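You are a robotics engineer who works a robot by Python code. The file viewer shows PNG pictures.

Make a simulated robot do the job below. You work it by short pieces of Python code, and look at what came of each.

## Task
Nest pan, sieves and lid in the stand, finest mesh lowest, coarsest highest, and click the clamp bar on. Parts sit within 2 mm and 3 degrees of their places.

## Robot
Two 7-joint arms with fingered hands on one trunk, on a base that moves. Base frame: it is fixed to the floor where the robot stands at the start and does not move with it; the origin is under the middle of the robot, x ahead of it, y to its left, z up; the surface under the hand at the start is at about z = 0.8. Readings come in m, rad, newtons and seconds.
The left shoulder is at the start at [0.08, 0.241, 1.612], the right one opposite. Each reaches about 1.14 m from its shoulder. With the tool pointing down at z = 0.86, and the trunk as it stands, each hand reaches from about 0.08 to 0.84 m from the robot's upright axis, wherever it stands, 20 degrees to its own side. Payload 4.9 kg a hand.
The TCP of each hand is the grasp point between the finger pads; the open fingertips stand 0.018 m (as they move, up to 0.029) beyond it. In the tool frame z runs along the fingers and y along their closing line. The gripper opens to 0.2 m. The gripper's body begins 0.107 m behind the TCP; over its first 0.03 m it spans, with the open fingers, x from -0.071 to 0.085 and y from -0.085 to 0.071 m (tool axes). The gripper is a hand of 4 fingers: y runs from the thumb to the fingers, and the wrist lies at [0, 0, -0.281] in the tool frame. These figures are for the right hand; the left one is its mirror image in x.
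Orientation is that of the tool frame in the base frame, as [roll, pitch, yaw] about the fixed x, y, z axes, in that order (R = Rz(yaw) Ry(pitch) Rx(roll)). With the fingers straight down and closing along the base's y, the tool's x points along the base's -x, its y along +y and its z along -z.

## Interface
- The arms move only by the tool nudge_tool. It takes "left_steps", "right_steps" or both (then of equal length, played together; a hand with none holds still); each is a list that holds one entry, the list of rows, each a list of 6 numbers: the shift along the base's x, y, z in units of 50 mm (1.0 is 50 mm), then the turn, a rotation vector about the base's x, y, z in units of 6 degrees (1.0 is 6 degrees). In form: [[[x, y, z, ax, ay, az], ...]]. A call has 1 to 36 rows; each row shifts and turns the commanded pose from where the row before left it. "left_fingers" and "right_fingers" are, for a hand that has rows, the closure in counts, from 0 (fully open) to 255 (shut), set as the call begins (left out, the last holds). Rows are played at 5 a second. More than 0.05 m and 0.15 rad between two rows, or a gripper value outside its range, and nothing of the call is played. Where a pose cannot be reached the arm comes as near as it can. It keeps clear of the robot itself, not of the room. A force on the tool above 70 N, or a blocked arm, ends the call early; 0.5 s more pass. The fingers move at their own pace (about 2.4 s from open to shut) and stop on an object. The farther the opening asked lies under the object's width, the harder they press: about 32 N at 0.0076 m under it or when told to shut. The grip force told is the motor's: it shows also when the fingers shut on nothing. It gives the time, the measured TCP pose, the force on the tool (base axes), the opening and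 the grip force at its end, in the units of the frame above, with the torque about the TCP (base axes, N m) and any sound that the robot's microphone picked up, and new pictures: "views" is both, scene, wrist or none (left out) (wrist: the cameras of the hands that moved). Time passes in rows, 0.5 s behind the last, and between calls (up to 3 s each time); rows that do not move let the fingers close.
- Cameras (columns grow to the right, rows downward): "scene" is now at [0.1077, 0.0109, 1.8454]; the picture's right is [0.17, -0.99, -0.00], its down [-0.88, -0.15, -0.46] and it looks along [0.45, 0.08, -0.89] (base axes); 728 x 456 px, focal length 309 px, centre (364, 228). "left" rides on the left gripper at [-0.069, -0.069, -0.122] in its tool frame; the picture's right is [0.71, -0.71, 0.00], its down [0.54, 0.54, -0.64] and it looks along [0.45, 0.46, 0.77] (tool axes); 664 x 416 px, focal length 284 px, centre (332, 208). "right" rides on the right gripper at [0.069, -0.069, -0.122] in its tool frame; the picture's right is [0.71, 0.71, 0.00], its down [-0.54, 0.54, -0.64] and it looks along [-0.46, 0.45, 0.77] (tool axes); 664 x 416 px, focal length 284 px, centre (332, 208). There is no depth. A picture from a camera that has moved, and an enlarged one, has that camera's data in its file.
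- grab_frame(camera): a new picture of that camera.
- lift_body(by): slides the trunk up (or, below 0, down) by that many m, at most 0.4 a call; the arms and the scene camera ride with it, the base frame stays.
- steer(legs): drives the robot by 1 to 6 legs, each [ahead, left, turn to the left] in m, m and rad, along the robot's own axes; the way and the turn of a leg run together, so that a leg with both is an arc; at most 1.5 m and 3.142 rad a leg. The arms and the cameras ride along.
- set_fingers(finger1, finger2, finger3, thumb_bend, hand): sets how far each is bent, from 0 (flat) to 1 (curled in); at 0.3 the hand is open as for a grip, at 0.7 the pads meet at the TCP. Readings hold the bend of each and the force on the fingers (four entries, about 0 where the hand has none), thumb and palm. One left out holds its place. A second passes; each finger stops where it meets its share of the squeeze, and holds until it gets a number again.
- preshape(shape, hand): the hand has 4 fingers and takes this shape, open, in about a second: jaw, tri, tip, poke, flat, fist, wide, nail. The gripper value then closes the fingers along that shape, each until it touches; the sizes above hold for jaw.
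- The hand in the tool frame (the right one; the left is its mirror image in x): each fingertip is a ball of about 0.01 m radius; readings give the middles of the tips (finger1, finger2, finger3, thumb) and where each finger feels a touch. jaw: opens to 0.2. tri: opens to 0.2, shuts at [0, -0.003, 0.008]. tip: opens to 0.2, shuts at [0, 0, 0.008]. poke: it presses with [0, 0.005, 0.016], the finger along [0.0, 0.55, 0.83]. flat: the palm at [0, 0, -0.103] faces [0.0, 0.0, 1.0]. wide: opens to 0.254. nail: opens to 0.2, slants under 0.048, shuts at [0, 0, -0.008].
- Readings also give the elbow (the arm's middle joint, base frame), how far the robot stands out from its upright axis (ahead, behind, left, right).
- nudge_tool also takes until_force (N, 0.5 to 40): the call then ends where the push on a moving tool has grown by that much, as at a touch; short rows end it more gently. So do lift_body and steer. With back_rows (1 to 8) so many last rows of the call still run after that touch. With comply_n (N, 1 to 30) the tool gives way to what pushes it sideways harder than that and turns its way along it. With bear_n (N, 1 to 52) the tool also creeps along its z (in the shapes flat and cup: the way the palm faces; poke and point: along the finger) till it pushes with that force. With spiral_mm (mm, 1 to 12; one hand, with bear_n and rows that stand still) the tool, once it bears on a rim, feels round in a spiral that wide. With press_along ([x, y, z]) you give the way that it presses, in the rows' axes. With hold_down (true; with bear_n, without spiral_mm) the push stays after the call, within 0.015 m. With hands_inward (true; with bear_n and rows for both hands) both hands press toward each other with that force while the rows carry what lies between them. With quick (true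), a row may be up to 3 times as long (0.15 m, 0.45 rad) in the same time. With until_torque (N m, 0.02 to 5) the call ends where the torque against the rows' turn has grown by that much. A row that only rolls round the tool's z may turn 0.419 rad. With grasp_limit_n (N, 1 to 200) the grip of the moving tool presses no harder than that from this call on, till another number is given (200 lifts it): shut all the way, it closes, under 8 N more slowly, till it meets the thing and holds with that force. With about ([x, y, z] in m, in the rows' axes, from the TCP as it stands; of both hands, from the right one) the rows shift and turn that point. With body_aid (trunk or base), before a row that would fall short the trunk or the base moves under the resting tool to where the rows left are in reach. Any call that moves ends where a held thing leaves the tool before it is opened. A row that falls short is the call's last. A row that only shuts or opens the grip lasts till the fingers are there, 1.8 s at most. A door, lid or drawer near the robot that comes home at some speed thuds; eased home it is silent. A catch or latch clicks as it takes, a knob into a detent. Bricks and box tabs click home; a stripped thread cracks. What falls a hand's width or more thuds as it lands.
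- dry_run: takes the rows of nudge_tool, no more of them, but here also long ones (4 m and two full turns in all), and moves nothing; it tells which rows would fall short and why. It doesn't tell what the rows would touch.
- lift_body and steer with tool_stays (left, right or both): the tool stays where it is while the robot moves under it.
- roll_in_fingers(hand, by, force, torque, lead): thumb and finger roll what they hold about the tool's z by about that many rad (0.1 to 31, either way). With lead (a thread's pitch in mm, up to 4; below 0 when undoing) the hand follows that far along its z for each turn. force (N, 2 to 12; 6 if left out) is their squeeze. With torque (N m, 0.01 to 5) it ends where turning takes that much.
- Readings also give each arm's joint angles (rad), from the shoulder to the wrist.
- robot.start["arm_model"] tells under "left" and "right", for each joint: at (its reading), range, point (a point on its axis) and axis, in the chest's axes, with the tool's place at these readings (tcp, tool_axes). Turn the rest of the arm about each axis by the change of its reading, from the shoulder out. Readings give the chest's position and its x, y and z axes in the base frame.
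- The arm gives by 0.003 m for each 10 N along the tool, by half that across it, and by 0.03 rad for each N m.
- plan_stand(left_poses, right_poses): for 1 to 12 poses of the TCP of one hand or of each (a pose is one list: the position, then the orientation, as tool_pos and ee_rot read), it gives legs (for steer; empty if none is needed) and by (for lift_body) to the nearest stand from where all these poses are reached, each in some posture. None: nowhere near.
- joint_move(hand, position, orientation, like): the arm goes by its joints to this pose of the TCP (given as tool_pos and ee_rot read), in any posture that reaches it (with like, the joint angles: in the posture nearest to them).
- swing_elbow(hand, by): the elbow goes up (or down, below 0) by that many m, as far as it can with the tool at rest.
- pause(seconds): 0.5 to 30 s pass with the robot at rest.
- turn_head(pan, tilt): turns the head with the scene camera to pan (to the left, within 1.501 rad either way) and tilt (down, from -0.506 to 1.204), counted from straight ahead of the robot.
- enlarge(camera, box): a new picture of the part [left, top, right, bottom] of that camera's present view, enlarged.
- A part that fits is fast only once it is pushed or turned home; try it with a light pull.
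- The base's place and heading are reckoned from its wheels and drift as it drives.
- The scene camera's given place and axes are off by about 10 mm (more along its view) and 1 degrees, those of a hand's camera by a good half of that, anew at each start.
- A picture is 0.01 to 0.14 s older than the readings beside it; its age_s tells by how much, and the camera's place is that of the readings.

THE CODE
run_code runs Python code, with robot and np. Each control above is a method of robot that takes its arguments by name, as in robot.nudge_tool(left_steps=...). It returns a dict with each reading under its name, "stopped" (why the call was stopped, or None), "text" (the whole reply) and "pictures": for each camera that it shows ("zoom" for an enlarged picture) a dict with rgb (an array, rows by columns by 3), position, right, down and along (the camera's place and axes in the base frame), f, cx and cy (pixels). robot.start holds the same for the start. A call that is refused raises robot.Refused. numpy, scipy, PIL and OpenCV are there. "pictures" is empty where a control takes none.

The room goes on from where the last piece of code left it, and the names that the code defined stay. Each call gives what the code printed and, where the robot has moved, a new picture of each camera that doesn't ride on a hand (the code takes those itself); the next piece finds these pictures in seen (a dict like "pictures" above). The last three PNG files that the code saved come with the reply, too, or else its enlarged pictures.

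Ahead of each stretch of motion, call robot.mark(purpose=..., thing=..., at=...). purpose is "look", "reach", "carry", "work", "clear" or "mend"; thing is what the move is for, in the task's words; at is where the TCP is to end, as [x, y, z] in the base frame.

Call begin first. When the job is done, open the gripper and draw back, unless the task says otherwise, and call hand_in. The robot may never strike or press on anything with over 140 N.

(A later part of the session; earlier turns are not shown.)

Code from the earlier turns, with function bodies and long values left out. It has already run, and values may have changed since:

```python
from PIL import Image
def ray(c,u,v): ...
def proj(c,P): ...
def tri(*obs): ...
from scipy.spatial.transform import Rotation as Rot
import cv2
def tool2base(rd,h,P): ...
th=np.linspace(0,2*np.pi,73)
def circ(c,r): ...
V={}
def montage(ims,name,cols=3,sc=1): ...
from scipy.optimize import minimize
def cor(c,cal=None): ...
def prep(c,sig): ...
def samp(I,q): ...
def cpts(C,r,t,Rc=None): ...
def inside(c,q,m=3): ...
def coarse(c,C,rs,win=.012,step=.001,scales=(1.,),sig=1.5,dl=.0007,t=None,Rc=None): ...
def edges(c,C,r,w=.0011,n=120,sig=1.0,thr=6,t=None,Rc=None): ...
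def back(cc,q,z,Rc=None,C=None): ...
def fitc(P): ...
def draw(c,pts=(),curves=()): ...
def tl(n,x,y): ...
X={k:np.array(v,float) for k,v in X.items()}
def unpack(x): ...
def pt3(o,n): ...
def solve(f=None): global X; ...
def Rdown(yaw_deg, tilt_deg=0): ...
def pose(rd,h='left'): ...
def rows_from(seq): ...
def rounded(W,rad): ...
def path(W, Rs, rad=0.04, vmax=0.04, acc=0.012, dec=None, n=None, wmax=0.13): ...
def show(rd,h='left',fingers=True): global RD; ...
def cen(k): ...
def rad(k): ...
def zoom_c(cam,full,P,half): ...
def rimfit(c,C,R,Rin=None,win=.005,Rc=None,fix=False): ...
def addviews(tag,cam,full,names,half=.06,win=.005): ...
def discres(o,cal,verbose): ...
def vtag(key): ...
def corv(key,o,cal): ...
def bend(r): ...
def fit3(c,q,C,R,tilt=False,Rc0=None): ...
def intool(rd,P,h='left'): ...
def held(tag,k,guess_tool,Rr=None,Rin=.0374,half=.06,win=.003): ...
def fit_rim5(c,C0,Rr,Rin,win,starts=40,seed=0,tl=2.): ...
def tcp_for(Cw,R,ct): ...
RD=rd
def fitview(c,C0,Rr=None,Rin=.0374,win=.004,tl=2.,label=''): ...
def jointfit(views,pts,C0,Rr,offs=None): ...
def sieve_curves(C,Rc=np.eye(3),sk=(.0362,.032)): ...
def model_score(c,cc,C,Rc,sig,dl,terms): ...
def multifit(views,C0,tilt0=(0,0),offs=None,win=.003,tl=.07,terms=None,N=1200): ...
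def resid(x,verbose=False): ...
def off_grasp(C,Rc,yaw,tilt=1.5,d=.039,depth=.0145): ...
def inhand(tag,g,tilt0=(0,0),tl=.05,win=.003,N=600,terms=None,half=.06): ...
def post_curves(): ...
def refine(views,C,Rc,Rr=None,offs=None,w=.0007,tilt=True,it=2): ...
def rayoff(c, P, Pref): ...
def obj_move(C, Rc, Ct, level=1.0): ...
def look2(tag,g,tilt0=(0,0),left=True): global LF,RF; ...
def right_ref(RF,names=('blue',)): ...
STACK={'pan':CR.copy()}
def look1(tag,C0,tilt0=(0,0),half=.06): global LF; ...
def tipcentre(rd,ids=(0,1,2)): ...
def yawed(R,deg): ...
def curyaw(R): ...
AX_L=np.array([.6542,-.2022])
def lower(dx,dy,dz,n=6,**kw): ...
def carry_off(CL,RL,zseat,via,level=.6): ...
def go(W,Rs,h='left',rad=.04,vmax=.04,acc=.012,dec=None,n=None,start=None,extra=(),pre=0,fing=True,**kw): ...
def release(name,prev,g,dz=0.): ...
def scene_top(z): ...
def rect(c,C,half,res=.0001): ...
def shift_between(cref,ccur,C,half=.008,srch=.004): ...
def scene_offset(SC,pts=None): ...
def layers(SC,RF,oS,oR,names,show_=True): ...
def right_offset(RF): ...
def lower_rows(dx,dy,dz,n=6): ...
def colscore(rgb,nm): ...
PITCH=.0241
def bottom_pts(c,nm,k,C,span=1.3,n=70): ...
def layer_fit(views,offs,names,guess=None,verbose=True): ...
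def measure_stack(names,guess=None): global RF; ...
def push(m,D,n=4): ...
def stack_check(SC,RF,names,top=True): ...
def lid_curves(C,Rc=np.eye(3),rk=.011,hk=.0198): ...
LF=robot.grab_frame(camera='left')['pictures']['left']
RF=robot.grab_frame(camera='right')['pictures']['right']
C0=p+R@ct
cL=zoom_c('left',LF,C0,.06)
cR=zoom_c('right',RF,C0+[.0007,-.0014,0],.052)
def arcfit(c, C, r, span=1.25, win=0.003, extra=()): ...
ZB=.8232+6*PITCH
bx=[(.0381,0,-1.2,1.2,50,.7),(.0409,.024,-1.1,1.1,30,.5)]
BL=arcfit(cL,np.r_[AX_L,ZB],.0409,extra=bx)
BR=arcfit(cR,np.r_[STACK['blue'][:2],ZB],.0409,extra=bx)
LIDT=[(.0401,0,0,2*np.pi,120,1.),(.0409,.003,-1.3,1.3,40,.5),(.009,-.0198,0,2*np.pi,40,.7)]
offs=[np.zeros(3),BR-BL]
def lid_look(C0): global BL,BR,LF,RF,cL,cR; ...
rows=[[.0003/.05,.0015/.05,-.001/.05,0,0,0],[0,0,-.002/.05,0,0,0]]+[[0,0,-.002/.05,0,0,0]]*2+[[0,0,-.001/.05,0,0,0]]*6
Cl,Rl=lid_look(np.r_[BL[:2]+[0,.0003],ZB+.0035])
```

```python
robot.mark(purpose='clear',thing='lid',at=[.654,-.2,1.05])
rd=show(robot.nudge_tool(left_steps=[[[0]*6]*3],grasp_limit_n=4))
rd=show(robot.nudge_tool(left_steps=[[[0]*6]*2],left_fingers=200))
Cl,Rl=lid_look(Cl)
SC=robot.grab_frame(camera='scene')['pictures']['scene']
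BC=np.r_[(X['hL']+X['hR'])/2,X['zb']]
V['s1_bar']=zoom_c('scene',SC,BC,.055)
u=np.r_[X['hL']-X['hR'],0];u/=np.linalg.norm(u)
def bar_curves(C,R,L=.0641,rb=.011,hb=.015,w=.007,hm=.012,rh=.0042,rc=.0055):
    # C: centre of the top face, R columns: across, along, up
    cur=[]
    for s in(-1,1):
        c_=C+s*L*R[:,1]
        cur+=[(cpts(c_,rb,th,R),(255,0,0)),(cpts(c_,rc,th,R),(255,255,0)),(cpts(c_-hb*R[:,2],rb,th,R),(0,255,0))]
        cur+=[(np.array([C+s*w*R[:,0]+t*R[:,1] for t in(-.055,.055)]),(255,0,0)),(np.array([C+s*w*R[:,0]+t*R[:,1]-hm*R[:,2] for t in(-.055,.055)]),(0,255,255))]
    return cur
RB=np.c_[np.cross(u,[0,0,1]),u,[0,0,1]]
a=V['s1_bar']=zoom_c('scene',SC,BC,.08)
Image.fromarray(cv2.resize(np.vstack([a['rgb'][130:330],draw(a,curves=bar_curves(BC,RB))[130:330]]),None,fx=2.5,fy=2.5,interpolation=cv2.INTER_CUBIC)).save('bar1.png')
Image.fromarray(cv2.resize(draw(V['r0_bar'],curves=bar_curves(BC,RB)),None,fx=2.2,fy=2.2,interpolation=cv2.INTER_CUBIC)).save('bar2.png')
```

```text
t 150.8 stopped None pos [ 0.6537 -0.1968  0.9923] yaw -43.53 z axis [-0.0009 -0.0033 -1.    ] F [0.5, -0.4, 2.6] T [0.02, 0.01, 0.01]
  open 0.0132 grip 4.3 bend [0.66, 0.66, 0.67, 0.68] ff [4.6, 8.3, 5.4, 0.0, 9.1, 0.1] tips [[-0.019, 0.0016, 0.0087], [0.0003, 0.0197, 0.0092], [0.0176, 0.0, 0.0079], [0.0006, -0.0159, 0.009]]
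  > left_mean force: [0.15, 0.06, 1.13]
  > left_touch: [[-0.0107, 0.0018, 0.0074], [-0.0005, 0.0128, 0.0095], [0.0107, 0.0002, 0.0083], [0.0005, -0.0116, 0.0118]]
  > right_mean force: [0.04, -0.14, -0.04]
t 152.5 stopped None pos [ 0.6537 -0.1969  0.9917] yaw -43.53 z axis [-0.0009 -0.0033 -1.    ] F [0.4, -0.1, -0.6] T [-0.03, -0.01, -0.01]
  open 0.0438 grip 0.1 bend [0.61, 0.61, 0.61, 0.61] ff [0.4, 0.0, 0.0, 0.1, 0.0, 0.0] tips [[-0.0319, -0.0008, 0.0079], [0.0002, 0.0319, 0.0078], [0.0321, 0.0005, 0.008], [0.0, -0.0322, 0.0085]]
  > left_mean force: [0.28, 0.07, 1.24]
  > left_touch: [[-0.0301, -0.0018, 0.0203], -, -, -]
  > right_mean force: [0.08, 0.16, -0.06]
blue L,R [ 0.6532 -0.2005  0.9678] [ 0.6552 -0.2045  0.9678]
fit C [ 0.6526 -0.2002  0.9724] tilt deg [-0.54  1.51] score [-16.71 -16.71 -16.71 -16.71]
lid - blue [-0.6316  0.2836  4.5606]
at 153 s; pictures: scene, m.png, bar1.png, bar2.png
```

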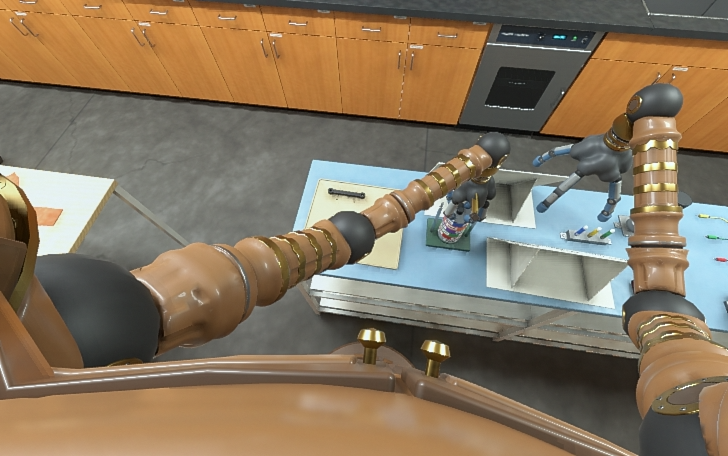

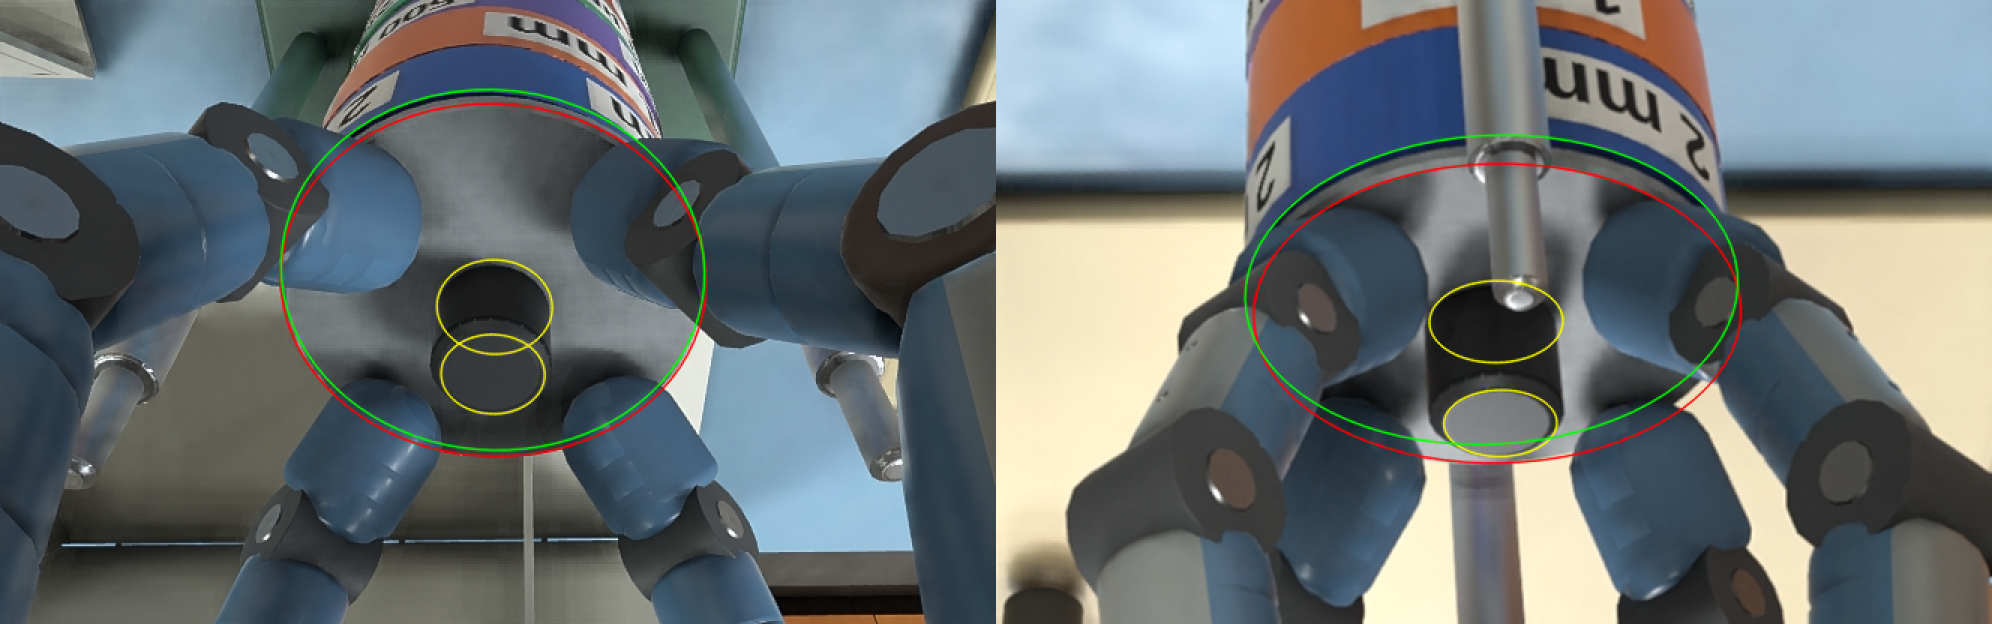

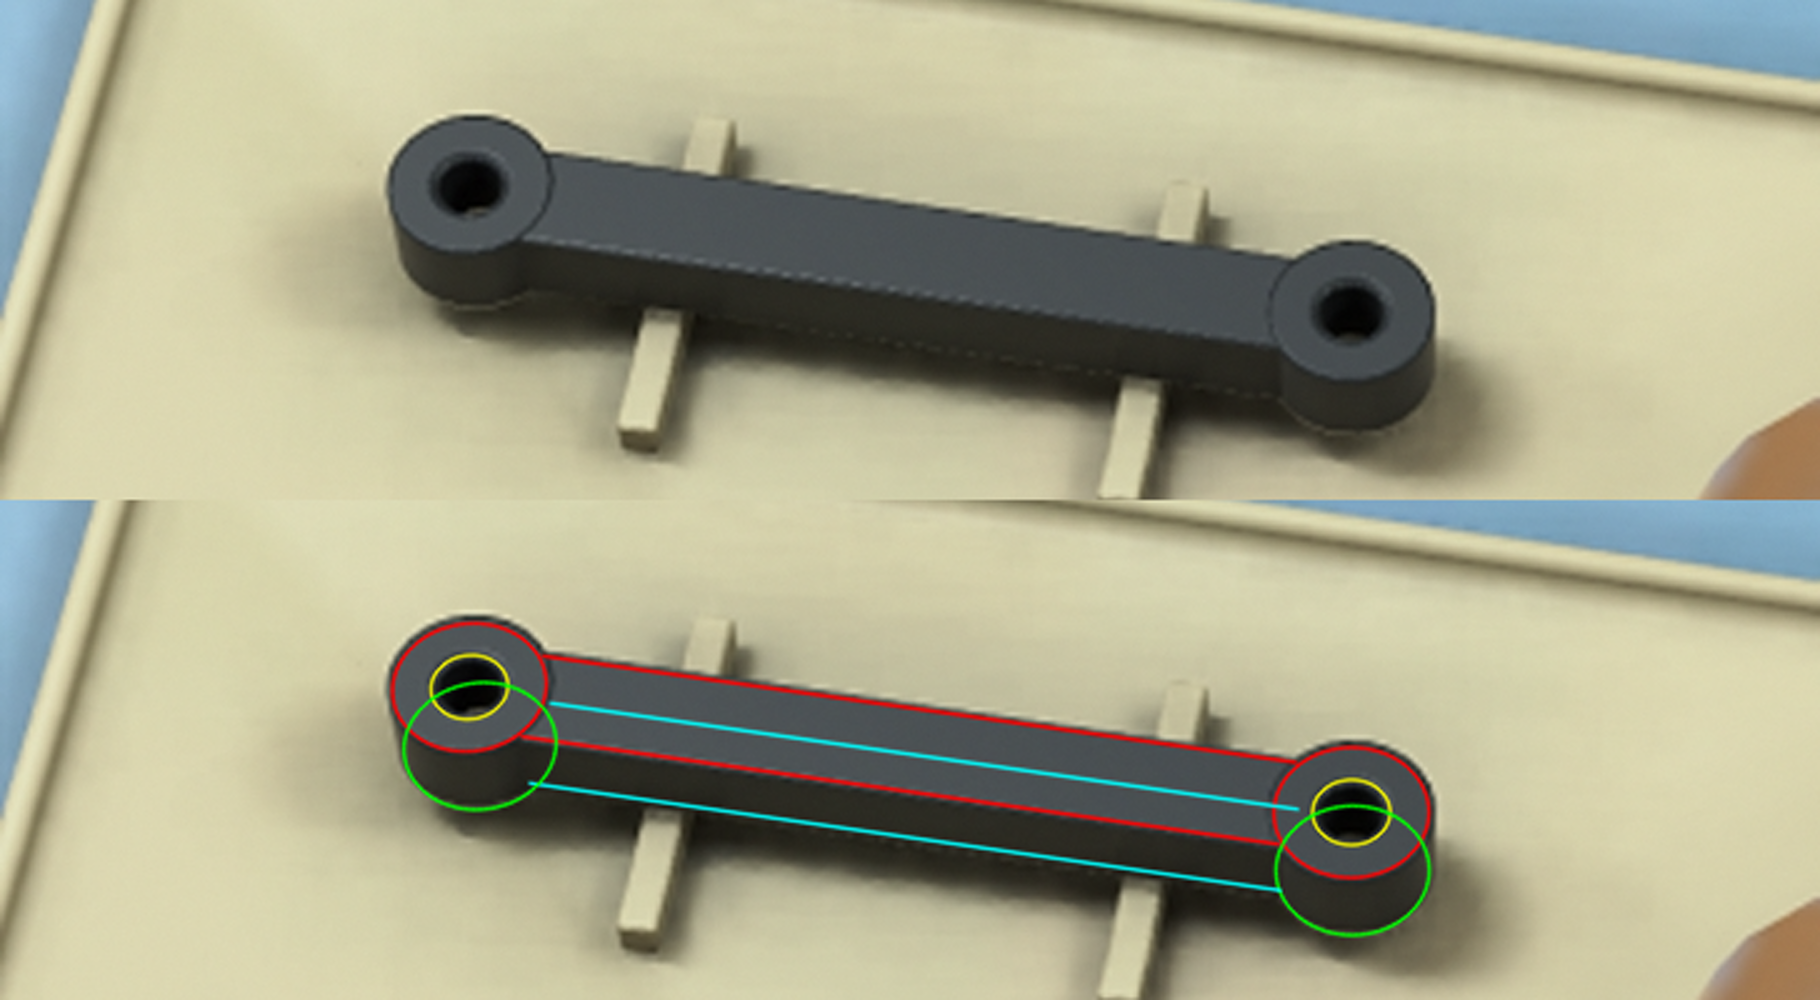

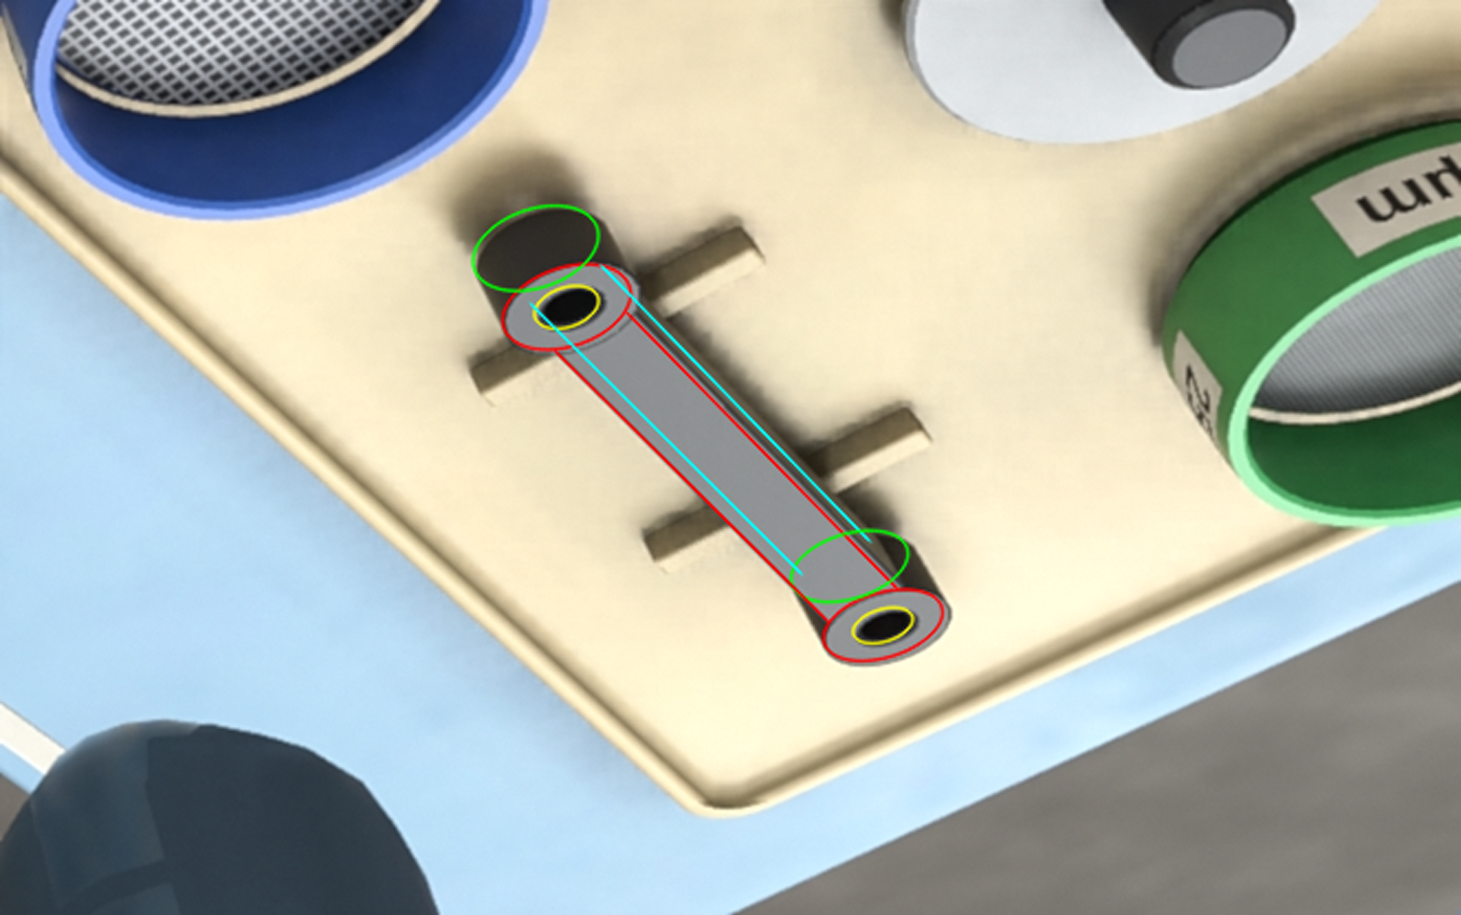

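```python
byaw=np.degrees(np.arctan2(u[1],u[0]))-90
Rbar=Rdown(-45+byaw)
pg=np.r_[BC[:2],.8248-.0055+.008]
robot.mark(purpose='reach',thing='clamp bar',at=[float(x) for x in pg])
p0,R0=pose(RD)
rd=go([p0+[0,0,.068],[.665,-.03,1.058],pg+[0,0,.11],pg+[0,0,.024]],[R0,None,Rbar,Rbar],rad=[.025,.06,.06],vmax=.04,acc=.009,dec=.005,left_fingers=205,grasp_limit_n=28)
LF=robot.grab_frame(camera='left')['pictures']['left'];LF['cam']='left'
SC=robot.grab_frame(camera='scene')['pictures']['scene']; RF=robot.grab_frame(camera='right')['pictures']['right']
res,ims=stack_check(SC,RF,['pan','red','green','purple','orange','blue'],top=False)
oS=scene_offset(SC); oR2,_=right_offset(RF)
a=zoom_c('scene',SC,np.r_[X['ring'],.98],.055); b=zoom_c('right',RF,np.r_[X['ring'],.975],.052)
offs=[np.r_[oS,0],np.r_[oR2,0]]
Cl,Rl=multifit([a,b],np.r_[X['ring'],ZB+.003],offs=offs,terms=LIDT,tl=.01,N=500,win=.002); print('lid vs axis',(Cl-np.r_[X['ring'],ZB])*1e3)
cb=zoom_c('left',LF,BC,.082)
def bar_curves(C,R,L=.0641,rb=.0115,hb=.014,w=.0073,rc=.0055):
    cur=[]
    for s in(-1,1):
        c_=C+s*L*R[:,1]
        cur+=[(cpts(c_,rb,th,R),(255,0,0)),(cpts(c_,rc,th,R),(255,255,0)),(cpts(c_-hb*R[:,2],rb,th,R),(0,255,0))]
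        cur+=[(np.array([C+s*w*R[:,0]+t*R[:,1] for t in(-.055,.055)]),(255,0,0))]
    return cur
montage(ims+[draw(a,curves=lid_curves(Cl+offs[0],Rl)),draw(b,curves=lid_curves(Cl+offs[1],Rl)),LF['rgb'],draw(cb,curves=bar_curves(BC,RB))],'m.png',cols=2,sc=1.2)
```

```text
t 157.4 stopped None pos [0.7574 0.2054 0.852 ] yaw -44.28 z axis [ 0.0033 -0.0032 -1.    ] F [0.4, -0.3, 0.2] T [0.0, 0.0, -0.02]
  open 0.0388 grip 0.1 bend [0.62, 0.62, 0.62, 0.62] ff [0.0, 0.1, 0.1, 0.0, 0.0, 0.0] tips [[-0.0287, 0.0005, 0.008], [0.0006, 0.0286, 0.0074], [0.0284, -0.0001, 0.008], [-0.0002, -0.0291, 0.0076]]
  rows 21 err mm [-1.7 -2.1  0.7]
    [ 0.6527 -0.138   1.0161] [0.  0.2] 0.96
    [ 0.6566 -0.2659  1.0161] [-0.1  0.3] 0.9
    [ 0.5926 -0.1266  0.817 ] [-0.2  0.1] 0.83
    [ 0.6035 -0.2797  0.817 ] [-0.1  0.2] 0.92
right ring arc [ 0.5685 -1.4149] 78 0.06827133712401096
pan     off [-0.02 -1.16] radial 1.16 res 0.17 single [[-0.0, -1.23], [-0.6, -0.58]]
red     off [-0.26 -0.07] radial 0.27 res 0.27 single [[0.13, -1.08], [-0.38, 0.0]]
green   off [-0.33  0.29] radial 0.44 res 0.18 single [[0.25, -1.01], [-0.44, 0.3]]
purple  off [0.27 0.83] radial 0.87 res 0.26 single [[0.88, -0.49], [-0.01, 0.8]]
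orange  off [ 0.65 -0.88] radial 1.09 res 0.2 single [[0.6, -1.13], [-0.15, -0.08]]
blue    off [0.18 0.3 ] radial 0.35 res 0.29 single [[0.8, -0.86], [-0.02, 0.25]]
    [ 0.6527 -0.138   0.992 ] [0.1 0.1] 0.89
    [ 0.6566 -0.2659  0.992 ] [-0.1  0.2] 0.79
    [ 0.6527 -0.138   1.0161] [0.  0.2] 0.96
    [ 0.6566 -0.2659  1.0161] [-0.1  0.3] 0.9
right ring arc [ 0.5717 -1.418 ] 78 0.06965835018242841
fit C [ 0.6552 -0.2018  0.9719] tilt deg [-0.11  0.08] score [-25.7 -25.7 -25.7 -25.7]
lid vs axis [0.6512 0.5277 4.1297]
at 157 s; pictures: scene, m.png
```

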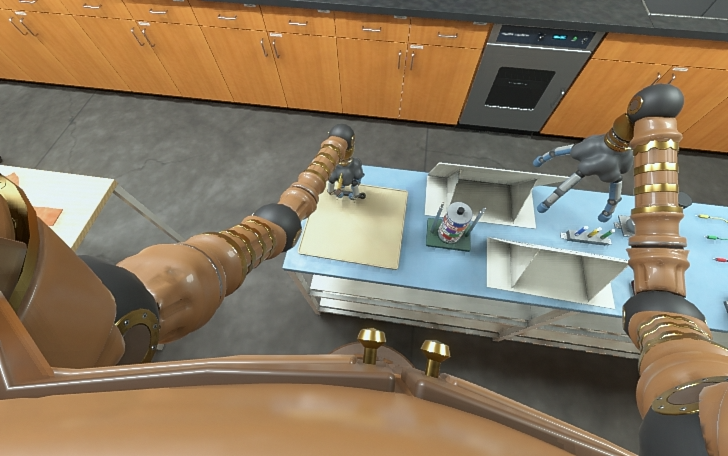

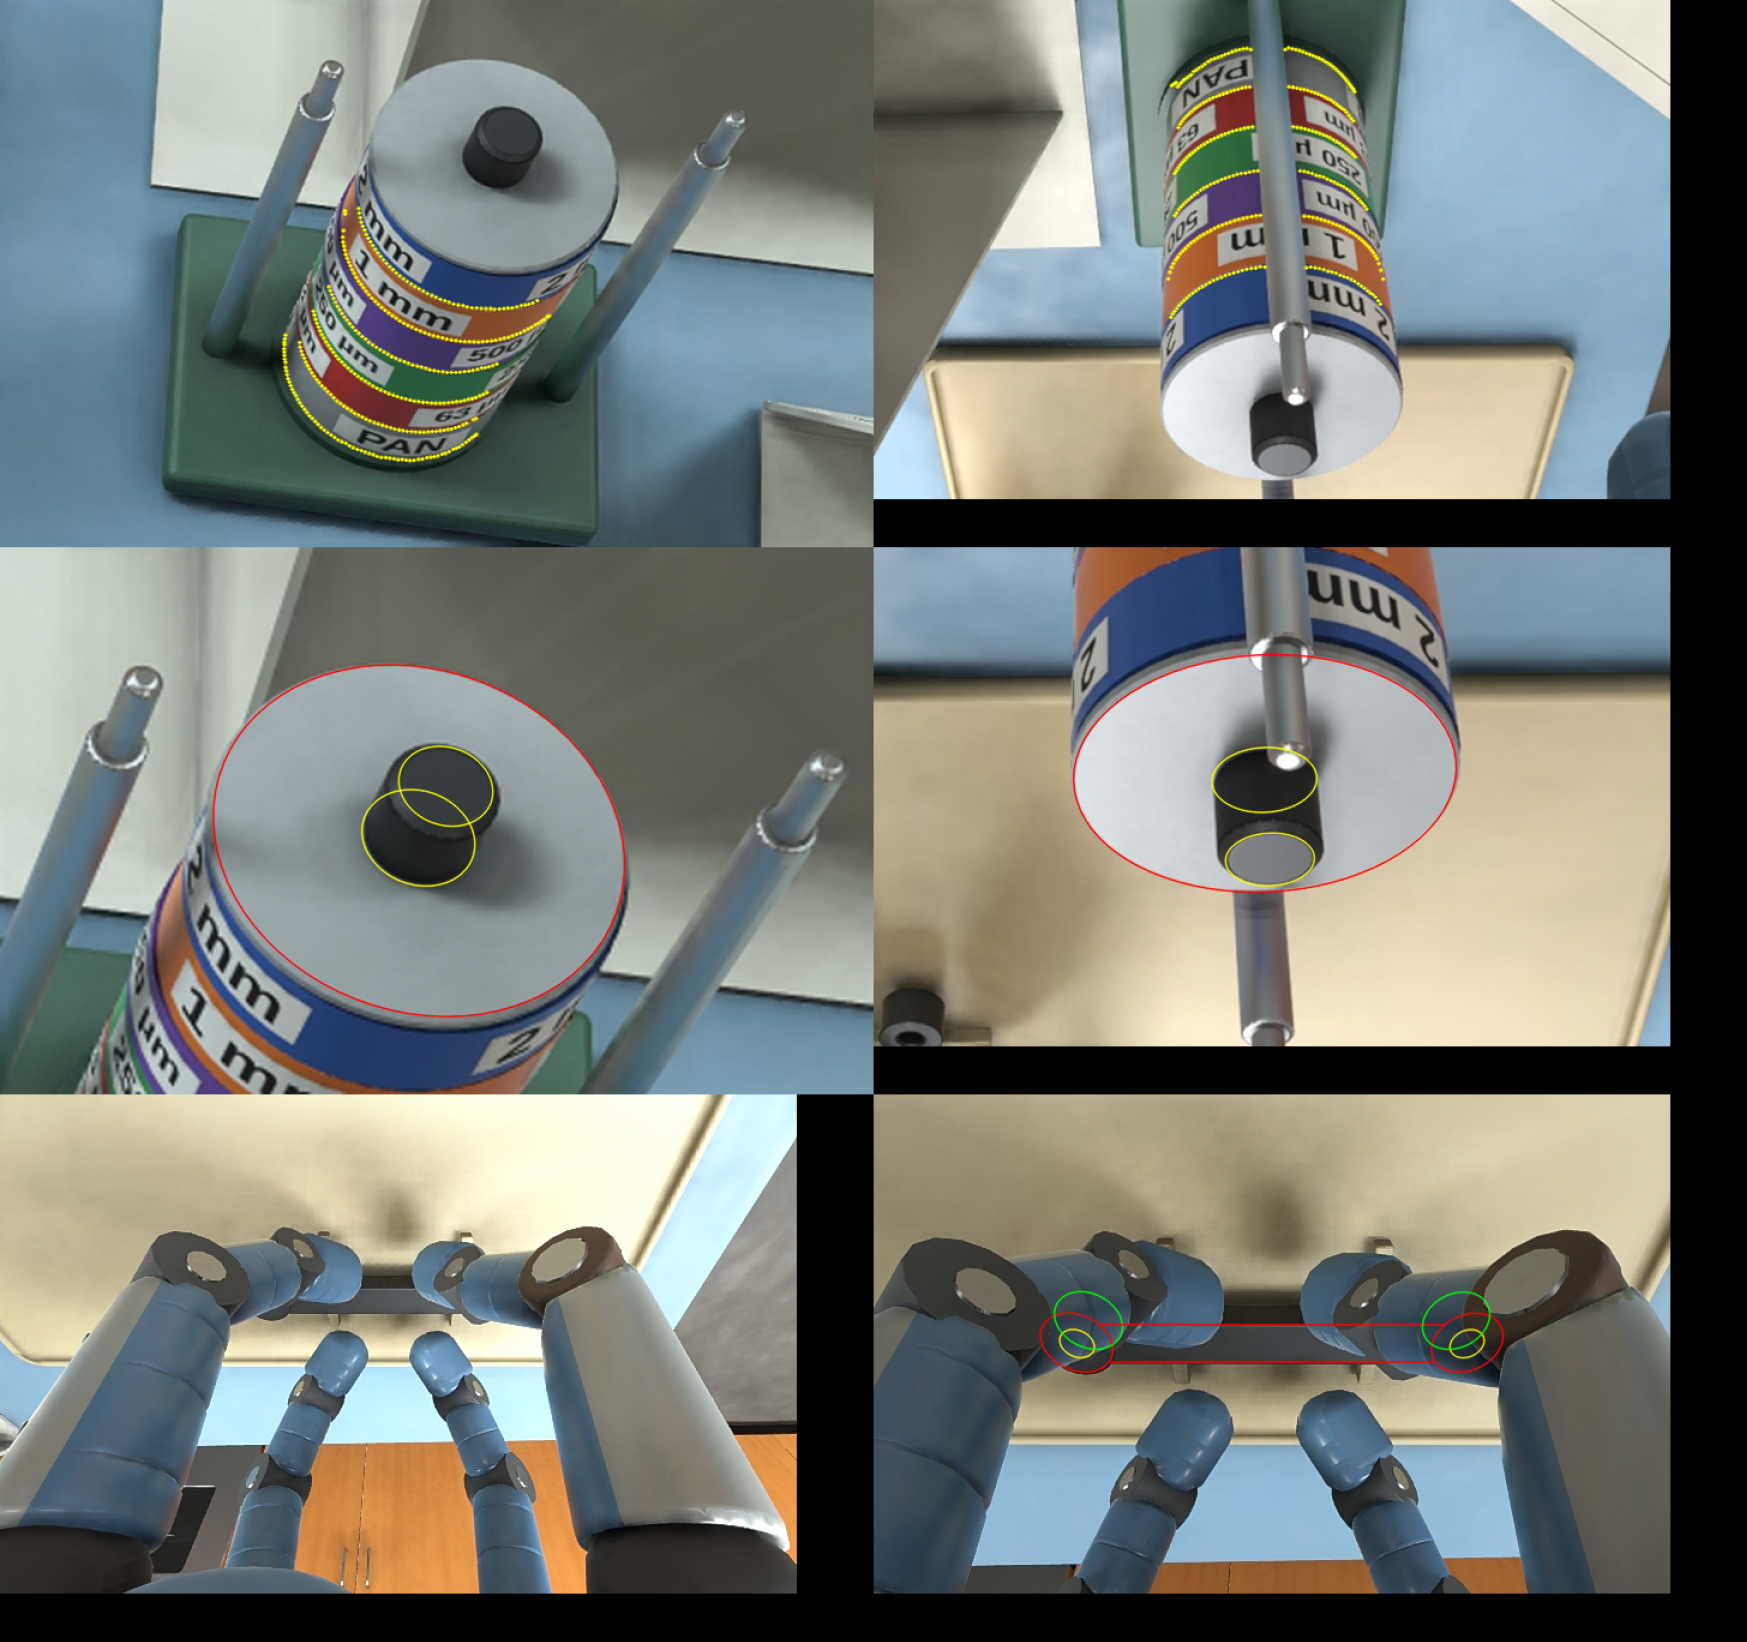

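```python
rd=go([pg],[Rbar],vmax=.01,acc=.005,dec=.003)
LF=robot.grab_frame(camera='left')['pictures']['left'];LF['cam']='left'
cb=zoom_c('left',LF,BC,.082)
Image.fromarray(cv2.resize(draw(cb,curves=bar_curves(BC,RB)),None,fx=2,fy=2,interpolation=cv2.INTER_CUBIC)).save('m.png')
```

```text
t 158.9 stopped None pos [0.7612 0.208  0.8281] yaw -44.11 z axis [-0.0003 -0.0011 -1.    ] F [0.3, 0.5, -0.5] T [0.0, -0.06, 0.04]
  open 0.0388 grip 0.1 bend [0.62, 0.62, 0.62, 0.62] ff [0.0, 0.1, 0.0, 0.0, 0.0, 0.1] tips [[-0.0287, 0.0005, 0.008], [0.0006, 0.0286, 0.0074], [0.0284, -0.0001, 0.008], [-0.0002, -0.0291, 0.0076]]
  rows 6 err mm [2.1 0.5 0.8]
at 159 s; pictures: scene, m.png
```

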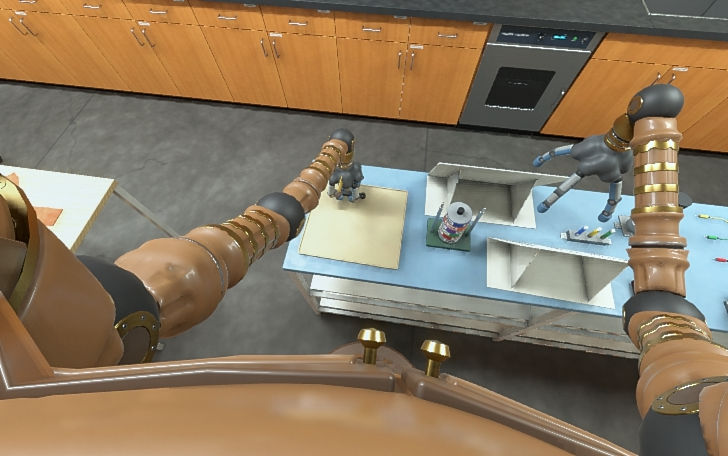

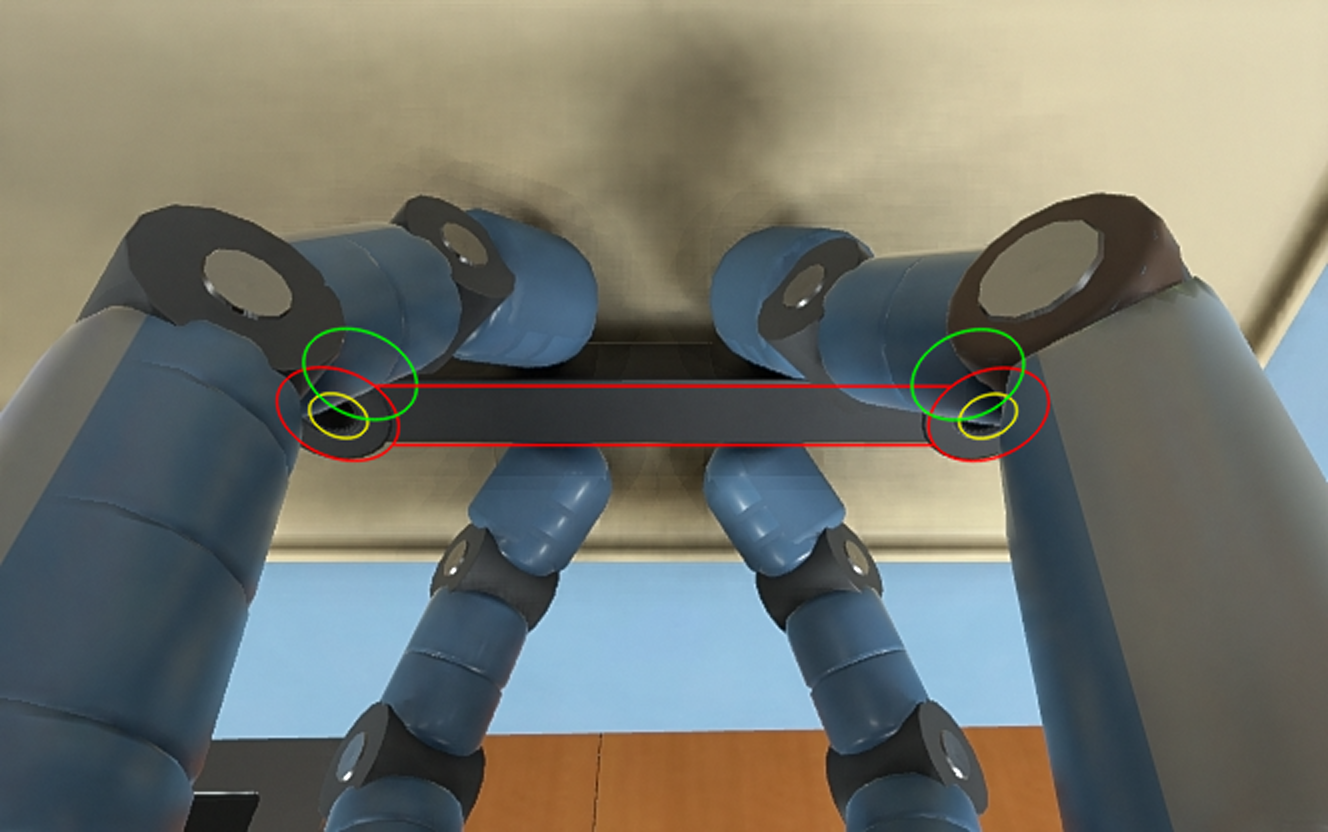

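```python
rd=show(robot.nudge_tool(left_steps=[[[-.001/.05,-.0006/.05,-.0007/.05,0,0,0]]*2]))
if max(rd['left_finger forces'])<2:
    rd=show(robot.nudge_tool(left_steps=[[[0]*6]*5],left_fingers=255))
LF=robot.grab_frame(camera='left')['pictures']['left'];LF['cam']='left'
cb=zoom_c('left',LF,BC,.082)
SC=robot.grab_frame(camera='scene')['pictures']['scene']; a=zoom_c('scene',SC,BC,.08)
montage([draw(cb,curves=bar_curves(BC,RB)),draw(a,curves=bar_curves(BC,RB))],'m.png',cols=2,sc=1.4)
```

```text
t 159.6 stopped None pos [0.7569 0.2071 0.8249] yaw -44.05 z axis [-0.0003 -0.0011 -1.    ] F [-0.1, 0.0, -0.1] T [0.0, 0.01, -0.02]
  open 0.0388 grip 0.1 bend [0.62, 0.62, 0.62, 0.62] ff [0.1, 0.0, 0.0, 0.0, 0.0, 0.0] tips [[-0.0287, 0.0005, 0.008], [0.0006, 0.0286, 0.0074], [0.0284, -0.0001, 0.008], [-0.0002, -0.0291, 0.0076]]
t 161.5 stopped None pos [0.7572 0.2069 0.8251] yaw -44.05 z axis [-0.0003 -0.0011 -1.    ] F [0.9, 1.6, 2.0] T [0.01, -0.14, 0.01]
  open 0.0238 grip 28.1 bend [0.71, 0.7, 0.7, 0.66] ff [25.3, 28.2, 32.9, 0.0, 26.9, 0.1] tips [[-0.0116, -0.0066, 0.0029], [0.0028, 0.0143, 0.004], [0.0151, 0.0059, 0.004], [0.0003, -0.0153, 0.005]]
  > left_mean force: [-0.07, 0.21, 0.87]
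  > left_touch: [[-0.0088, -0.0035, 0.0027], [0.0039, 0.0106, 0.0033], [0.0121, 0.0049, 0.0037], [0.0014, -0.0093, 0.0048]]
  > right_mean force: [-0.19, -0.08, 0.0]
at 162 s; pictures: scene
```

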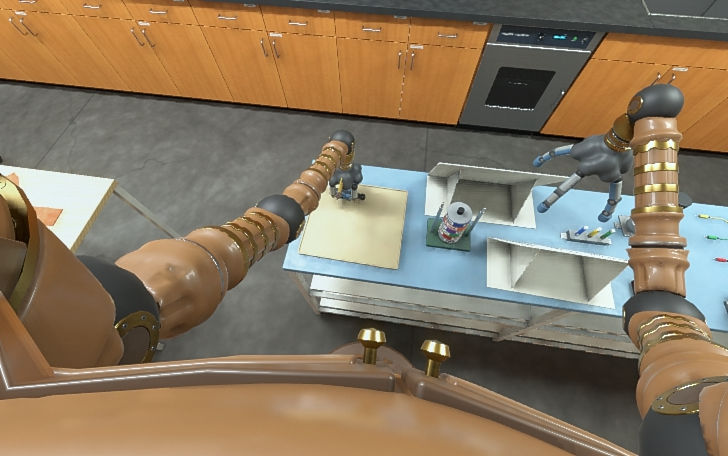

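View /workdir/runs/start0/m.png

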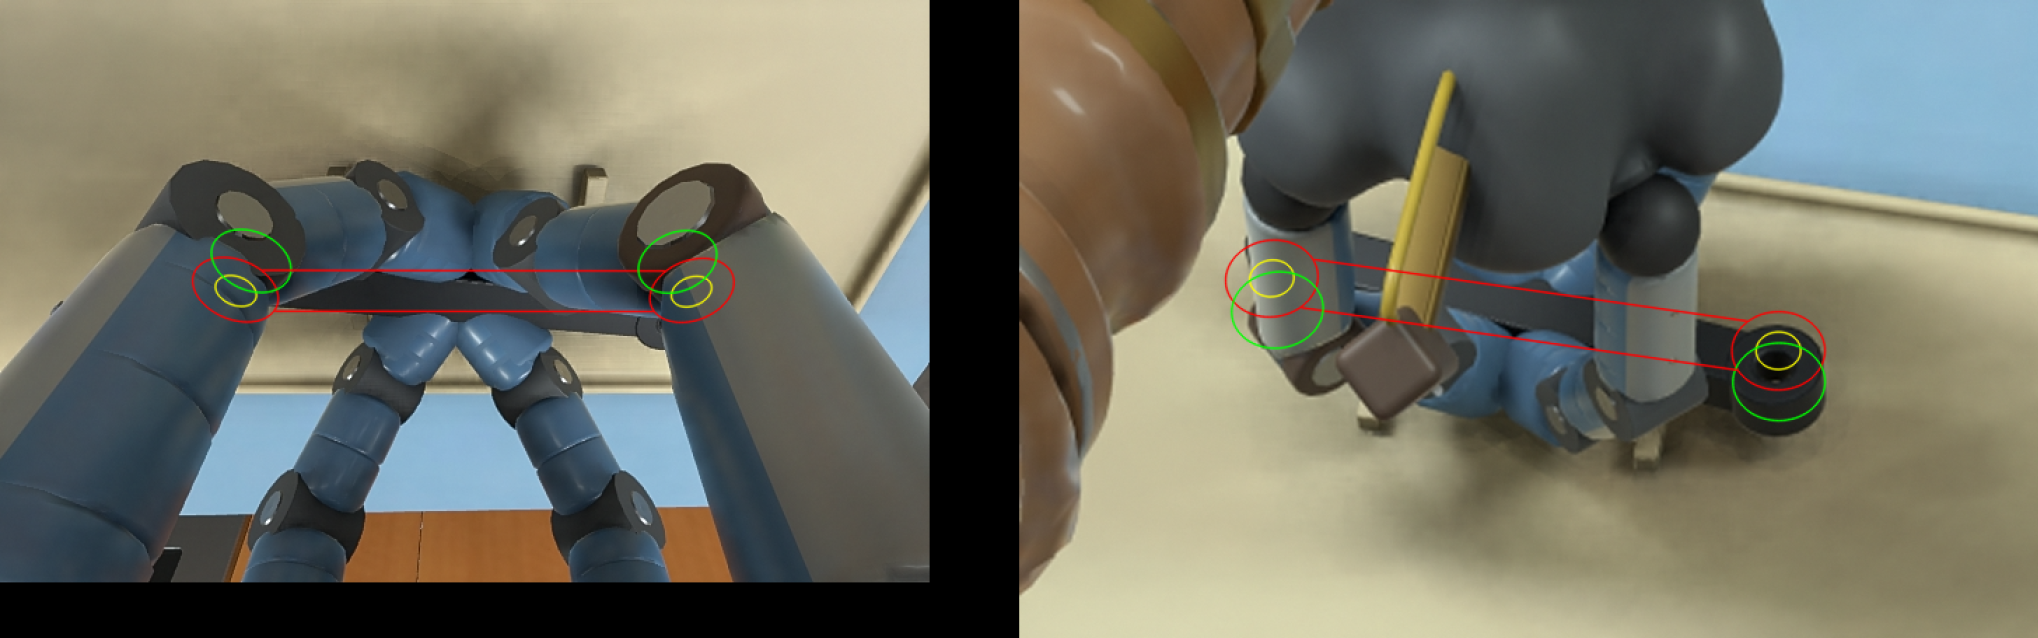

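```python
RF=robot.grab_frame(camera='right')['pictures']['right']
b=zoom_c('right',RF,BC,.06)
c2=zoom_c('left',LF,BC+[0,.035,0],.04); c3=zoom_c('left',LF,BC+[0,-.035,0],.04)
def br(im,g=.6): return (255*(im/255.)**g).astype(np.uint8)
montage([br(c3['rgb']),br(c2['rgb']),br(b['rgb']),br(a['rgb'])],'m.png',cols=2,sc=1.3)
```

```text
at 162 s; pictures: m.png
```

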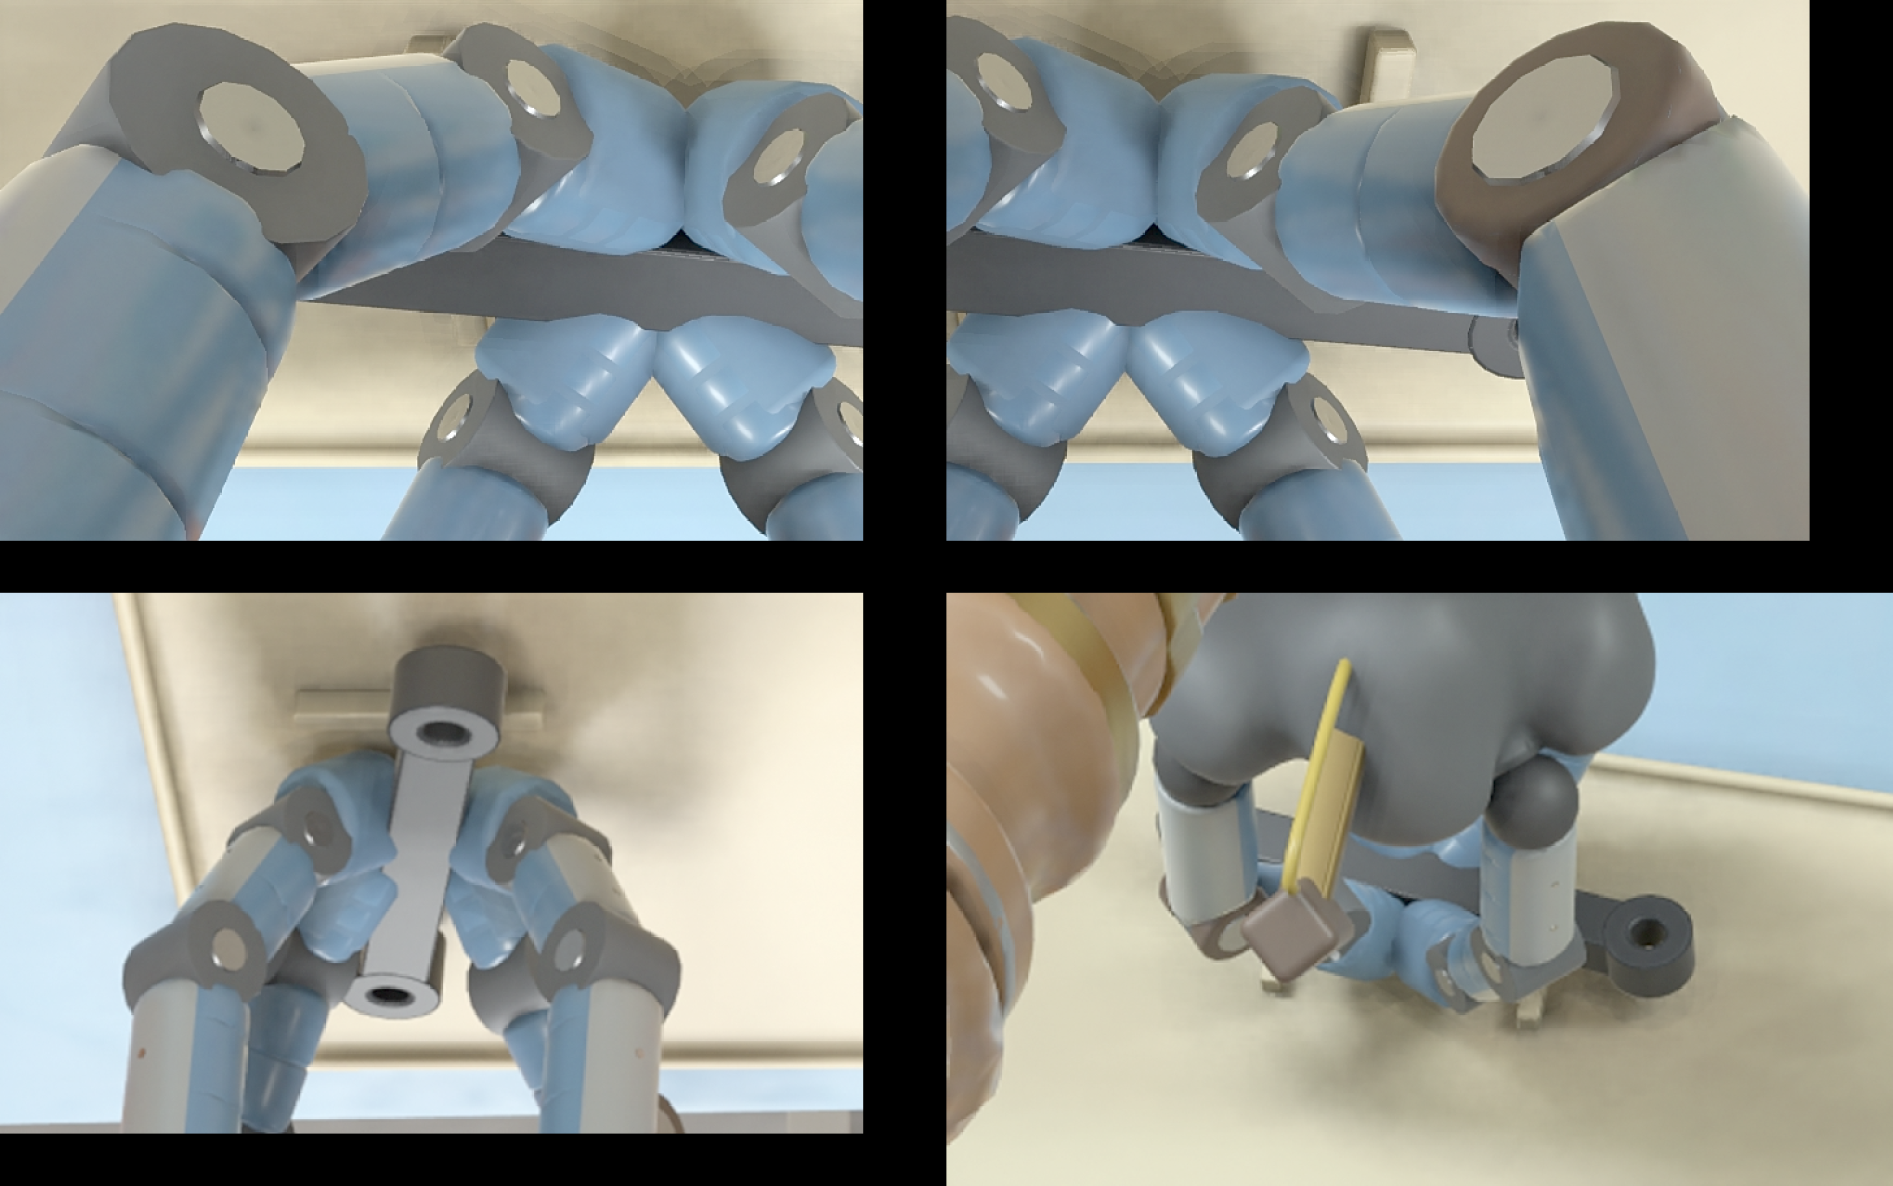

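```python
LB=.0641
def bar_score(c,cc,C,R,sig,dl,ends=(-1,1),lines=True):
    I=prep(c,sig); s=0; t=np.linspace(0,2*np.pi,40,endpoint=False); a0=np.arctan2(*((cc['position']-C)@R)[:2][::-1])
    def G(A,B):
        a=proj(cc,A);b=proj(cc,B); return np.sqrt(np.linalg.norm(samp(I,a)-samp(I,b),axis=-1)*inside(c,a)).mean()
    for e in ends:
        c_=C+e*LB*R[:,1]
        s+=G(cpts(c_,.0113-dl,t,R),cpts(c_,.0113+dl,t,R))+.7*G(cpts(c_,.0055-dl,t,R),cpts(c_,.0055+dl,t,R))
        tn=a0+np.linspace(-1.2,1.2,16); s+=.4*G(cpts(c_-.014*R[:,2],.0115-dl,tn,R),cpts(c_-.014*R[:,2],.0115+dl,tn,R))
    if lines:
        for e in(-1,1):
            L=C+np.outer(np.linspace(-.052,.052,40),R[:,1]); s+=.5*G(L+e*(.0071-dl)*R[:,0],L+e*(.0071+dl)*R[:,0])
    return s
def bar_fit(views,offs,C0,R0,win=.003,ang=(3,3,3),N=1200):
    ccs=[cor(c) for c in views]; rng=np.random.default_rng(0)
    RR=lambda p:R0@Rot.from_rotvec([p[3]/64,p[4]/20,p[5]/64]).as_matrix()
    f=lambda p,sg,dl:-sum(bar_score(c,cc,C0+o+p[:3]/1e3,RR(p),sg,dl) for c,cc,o in zip(views,ccs,offs))
    cand=rng.uniform(-1,1,(N,6))*np.r_[[win*1e3]*3,np.radians(ang)*[64,20,64]]; cand[0]=0
    sc=np.array([f(p,3,.0009) for p in cand]); res=[]
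    for p in cand[np.argsort(sc)[:6]]:
        for sg,dl,st in((2,.0006,.8),(1.2,.0003,.3)):
            r=minimize(f,p,args=(sg,dl),method='Nelder-Mead',options=dict(initial_simplex=p+np.r_[np.zeros((1,6)),np.eye(6)*st],xatol=.03,fatol=3e-3)); p=r.x
        res.append((r.fun,p))
    v,p=min(res,key=lambda a:a[0]); C=C0+p[:3]/1e3; R=RR(p)
    print('bar C',C,'yaw',(np.degrees(np.arctan2(R[1,1],R[0,1]))-90).round(2),'left end up deg',np.degrees(np.arcsin(R[2,1])).round(2),'roll',np.degrees(np.arcsin(R[2,0])).round(2),np.sort([round(a[0],2) for a in res])[:3])
    return C,R
hr=tri((cor(b),444/1.3,(733-593)/1.3),(cor(a),(1650-946)/1.3,(931-593)/1.3)); print(hr)
o_,d_=ray(cor(b),390/1.3,(995-593)/1.3); ts=np.linspace(.7,1.1,4000); Pp=o_+np.outer(ts,d_); i=np.argmin(np.abs(np.linalg.norm(Pp-hr[0],axis=1)-2*LB)+(Pp[:,1]<hr[0][1])); hl=Pp[i]; print(hl)
u2=(hl-hr[0])/np.linalg.norm(hl-hr[0]); x2=np.cross(u2,[0,0,1]);x2/=np.linalg.norm(x2); R2=np.c_[x2,u2,np.cross(x2,u2)]
offs=[np.zeros(3),np.array([.0007,-.0014,0]),np.zeros(3)]
Cb,Rbb=bar_fit([cb,b,a],offs,(hl+hr[0])/2,R2,win=.002,ang=(1,4,1))
print('in tool',intool(RD,Cb),'tips below top',[round(float((Cb-P)@Rbb[:,2]),4) for P in tool2base(RD,'left',RD['left_fingertips'])])
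montage([br(draw(c,curves=bar_curves(Cb+o,Rbb))) for c,o in zip((cb,b,a),offs)],'m.png',cols=2,sc=1.3)
```

```text
(array([0.7519, 0.1421, 0.8313]), [0.0001, 0.0001])
[0.7715 0.2686 0.824 ]
bar C [0.7606 0.2058 0.8286] yaw -8.53 left end up deg -3.07 roll -0.85 [-54.45 -54.45 -54.45]
in tool [ 0.0016  0.0032 -0.0035] tips below top [0.0069, 0.0077, 0.0069, 0.0083]
at 162 s; pictures: m.png
```

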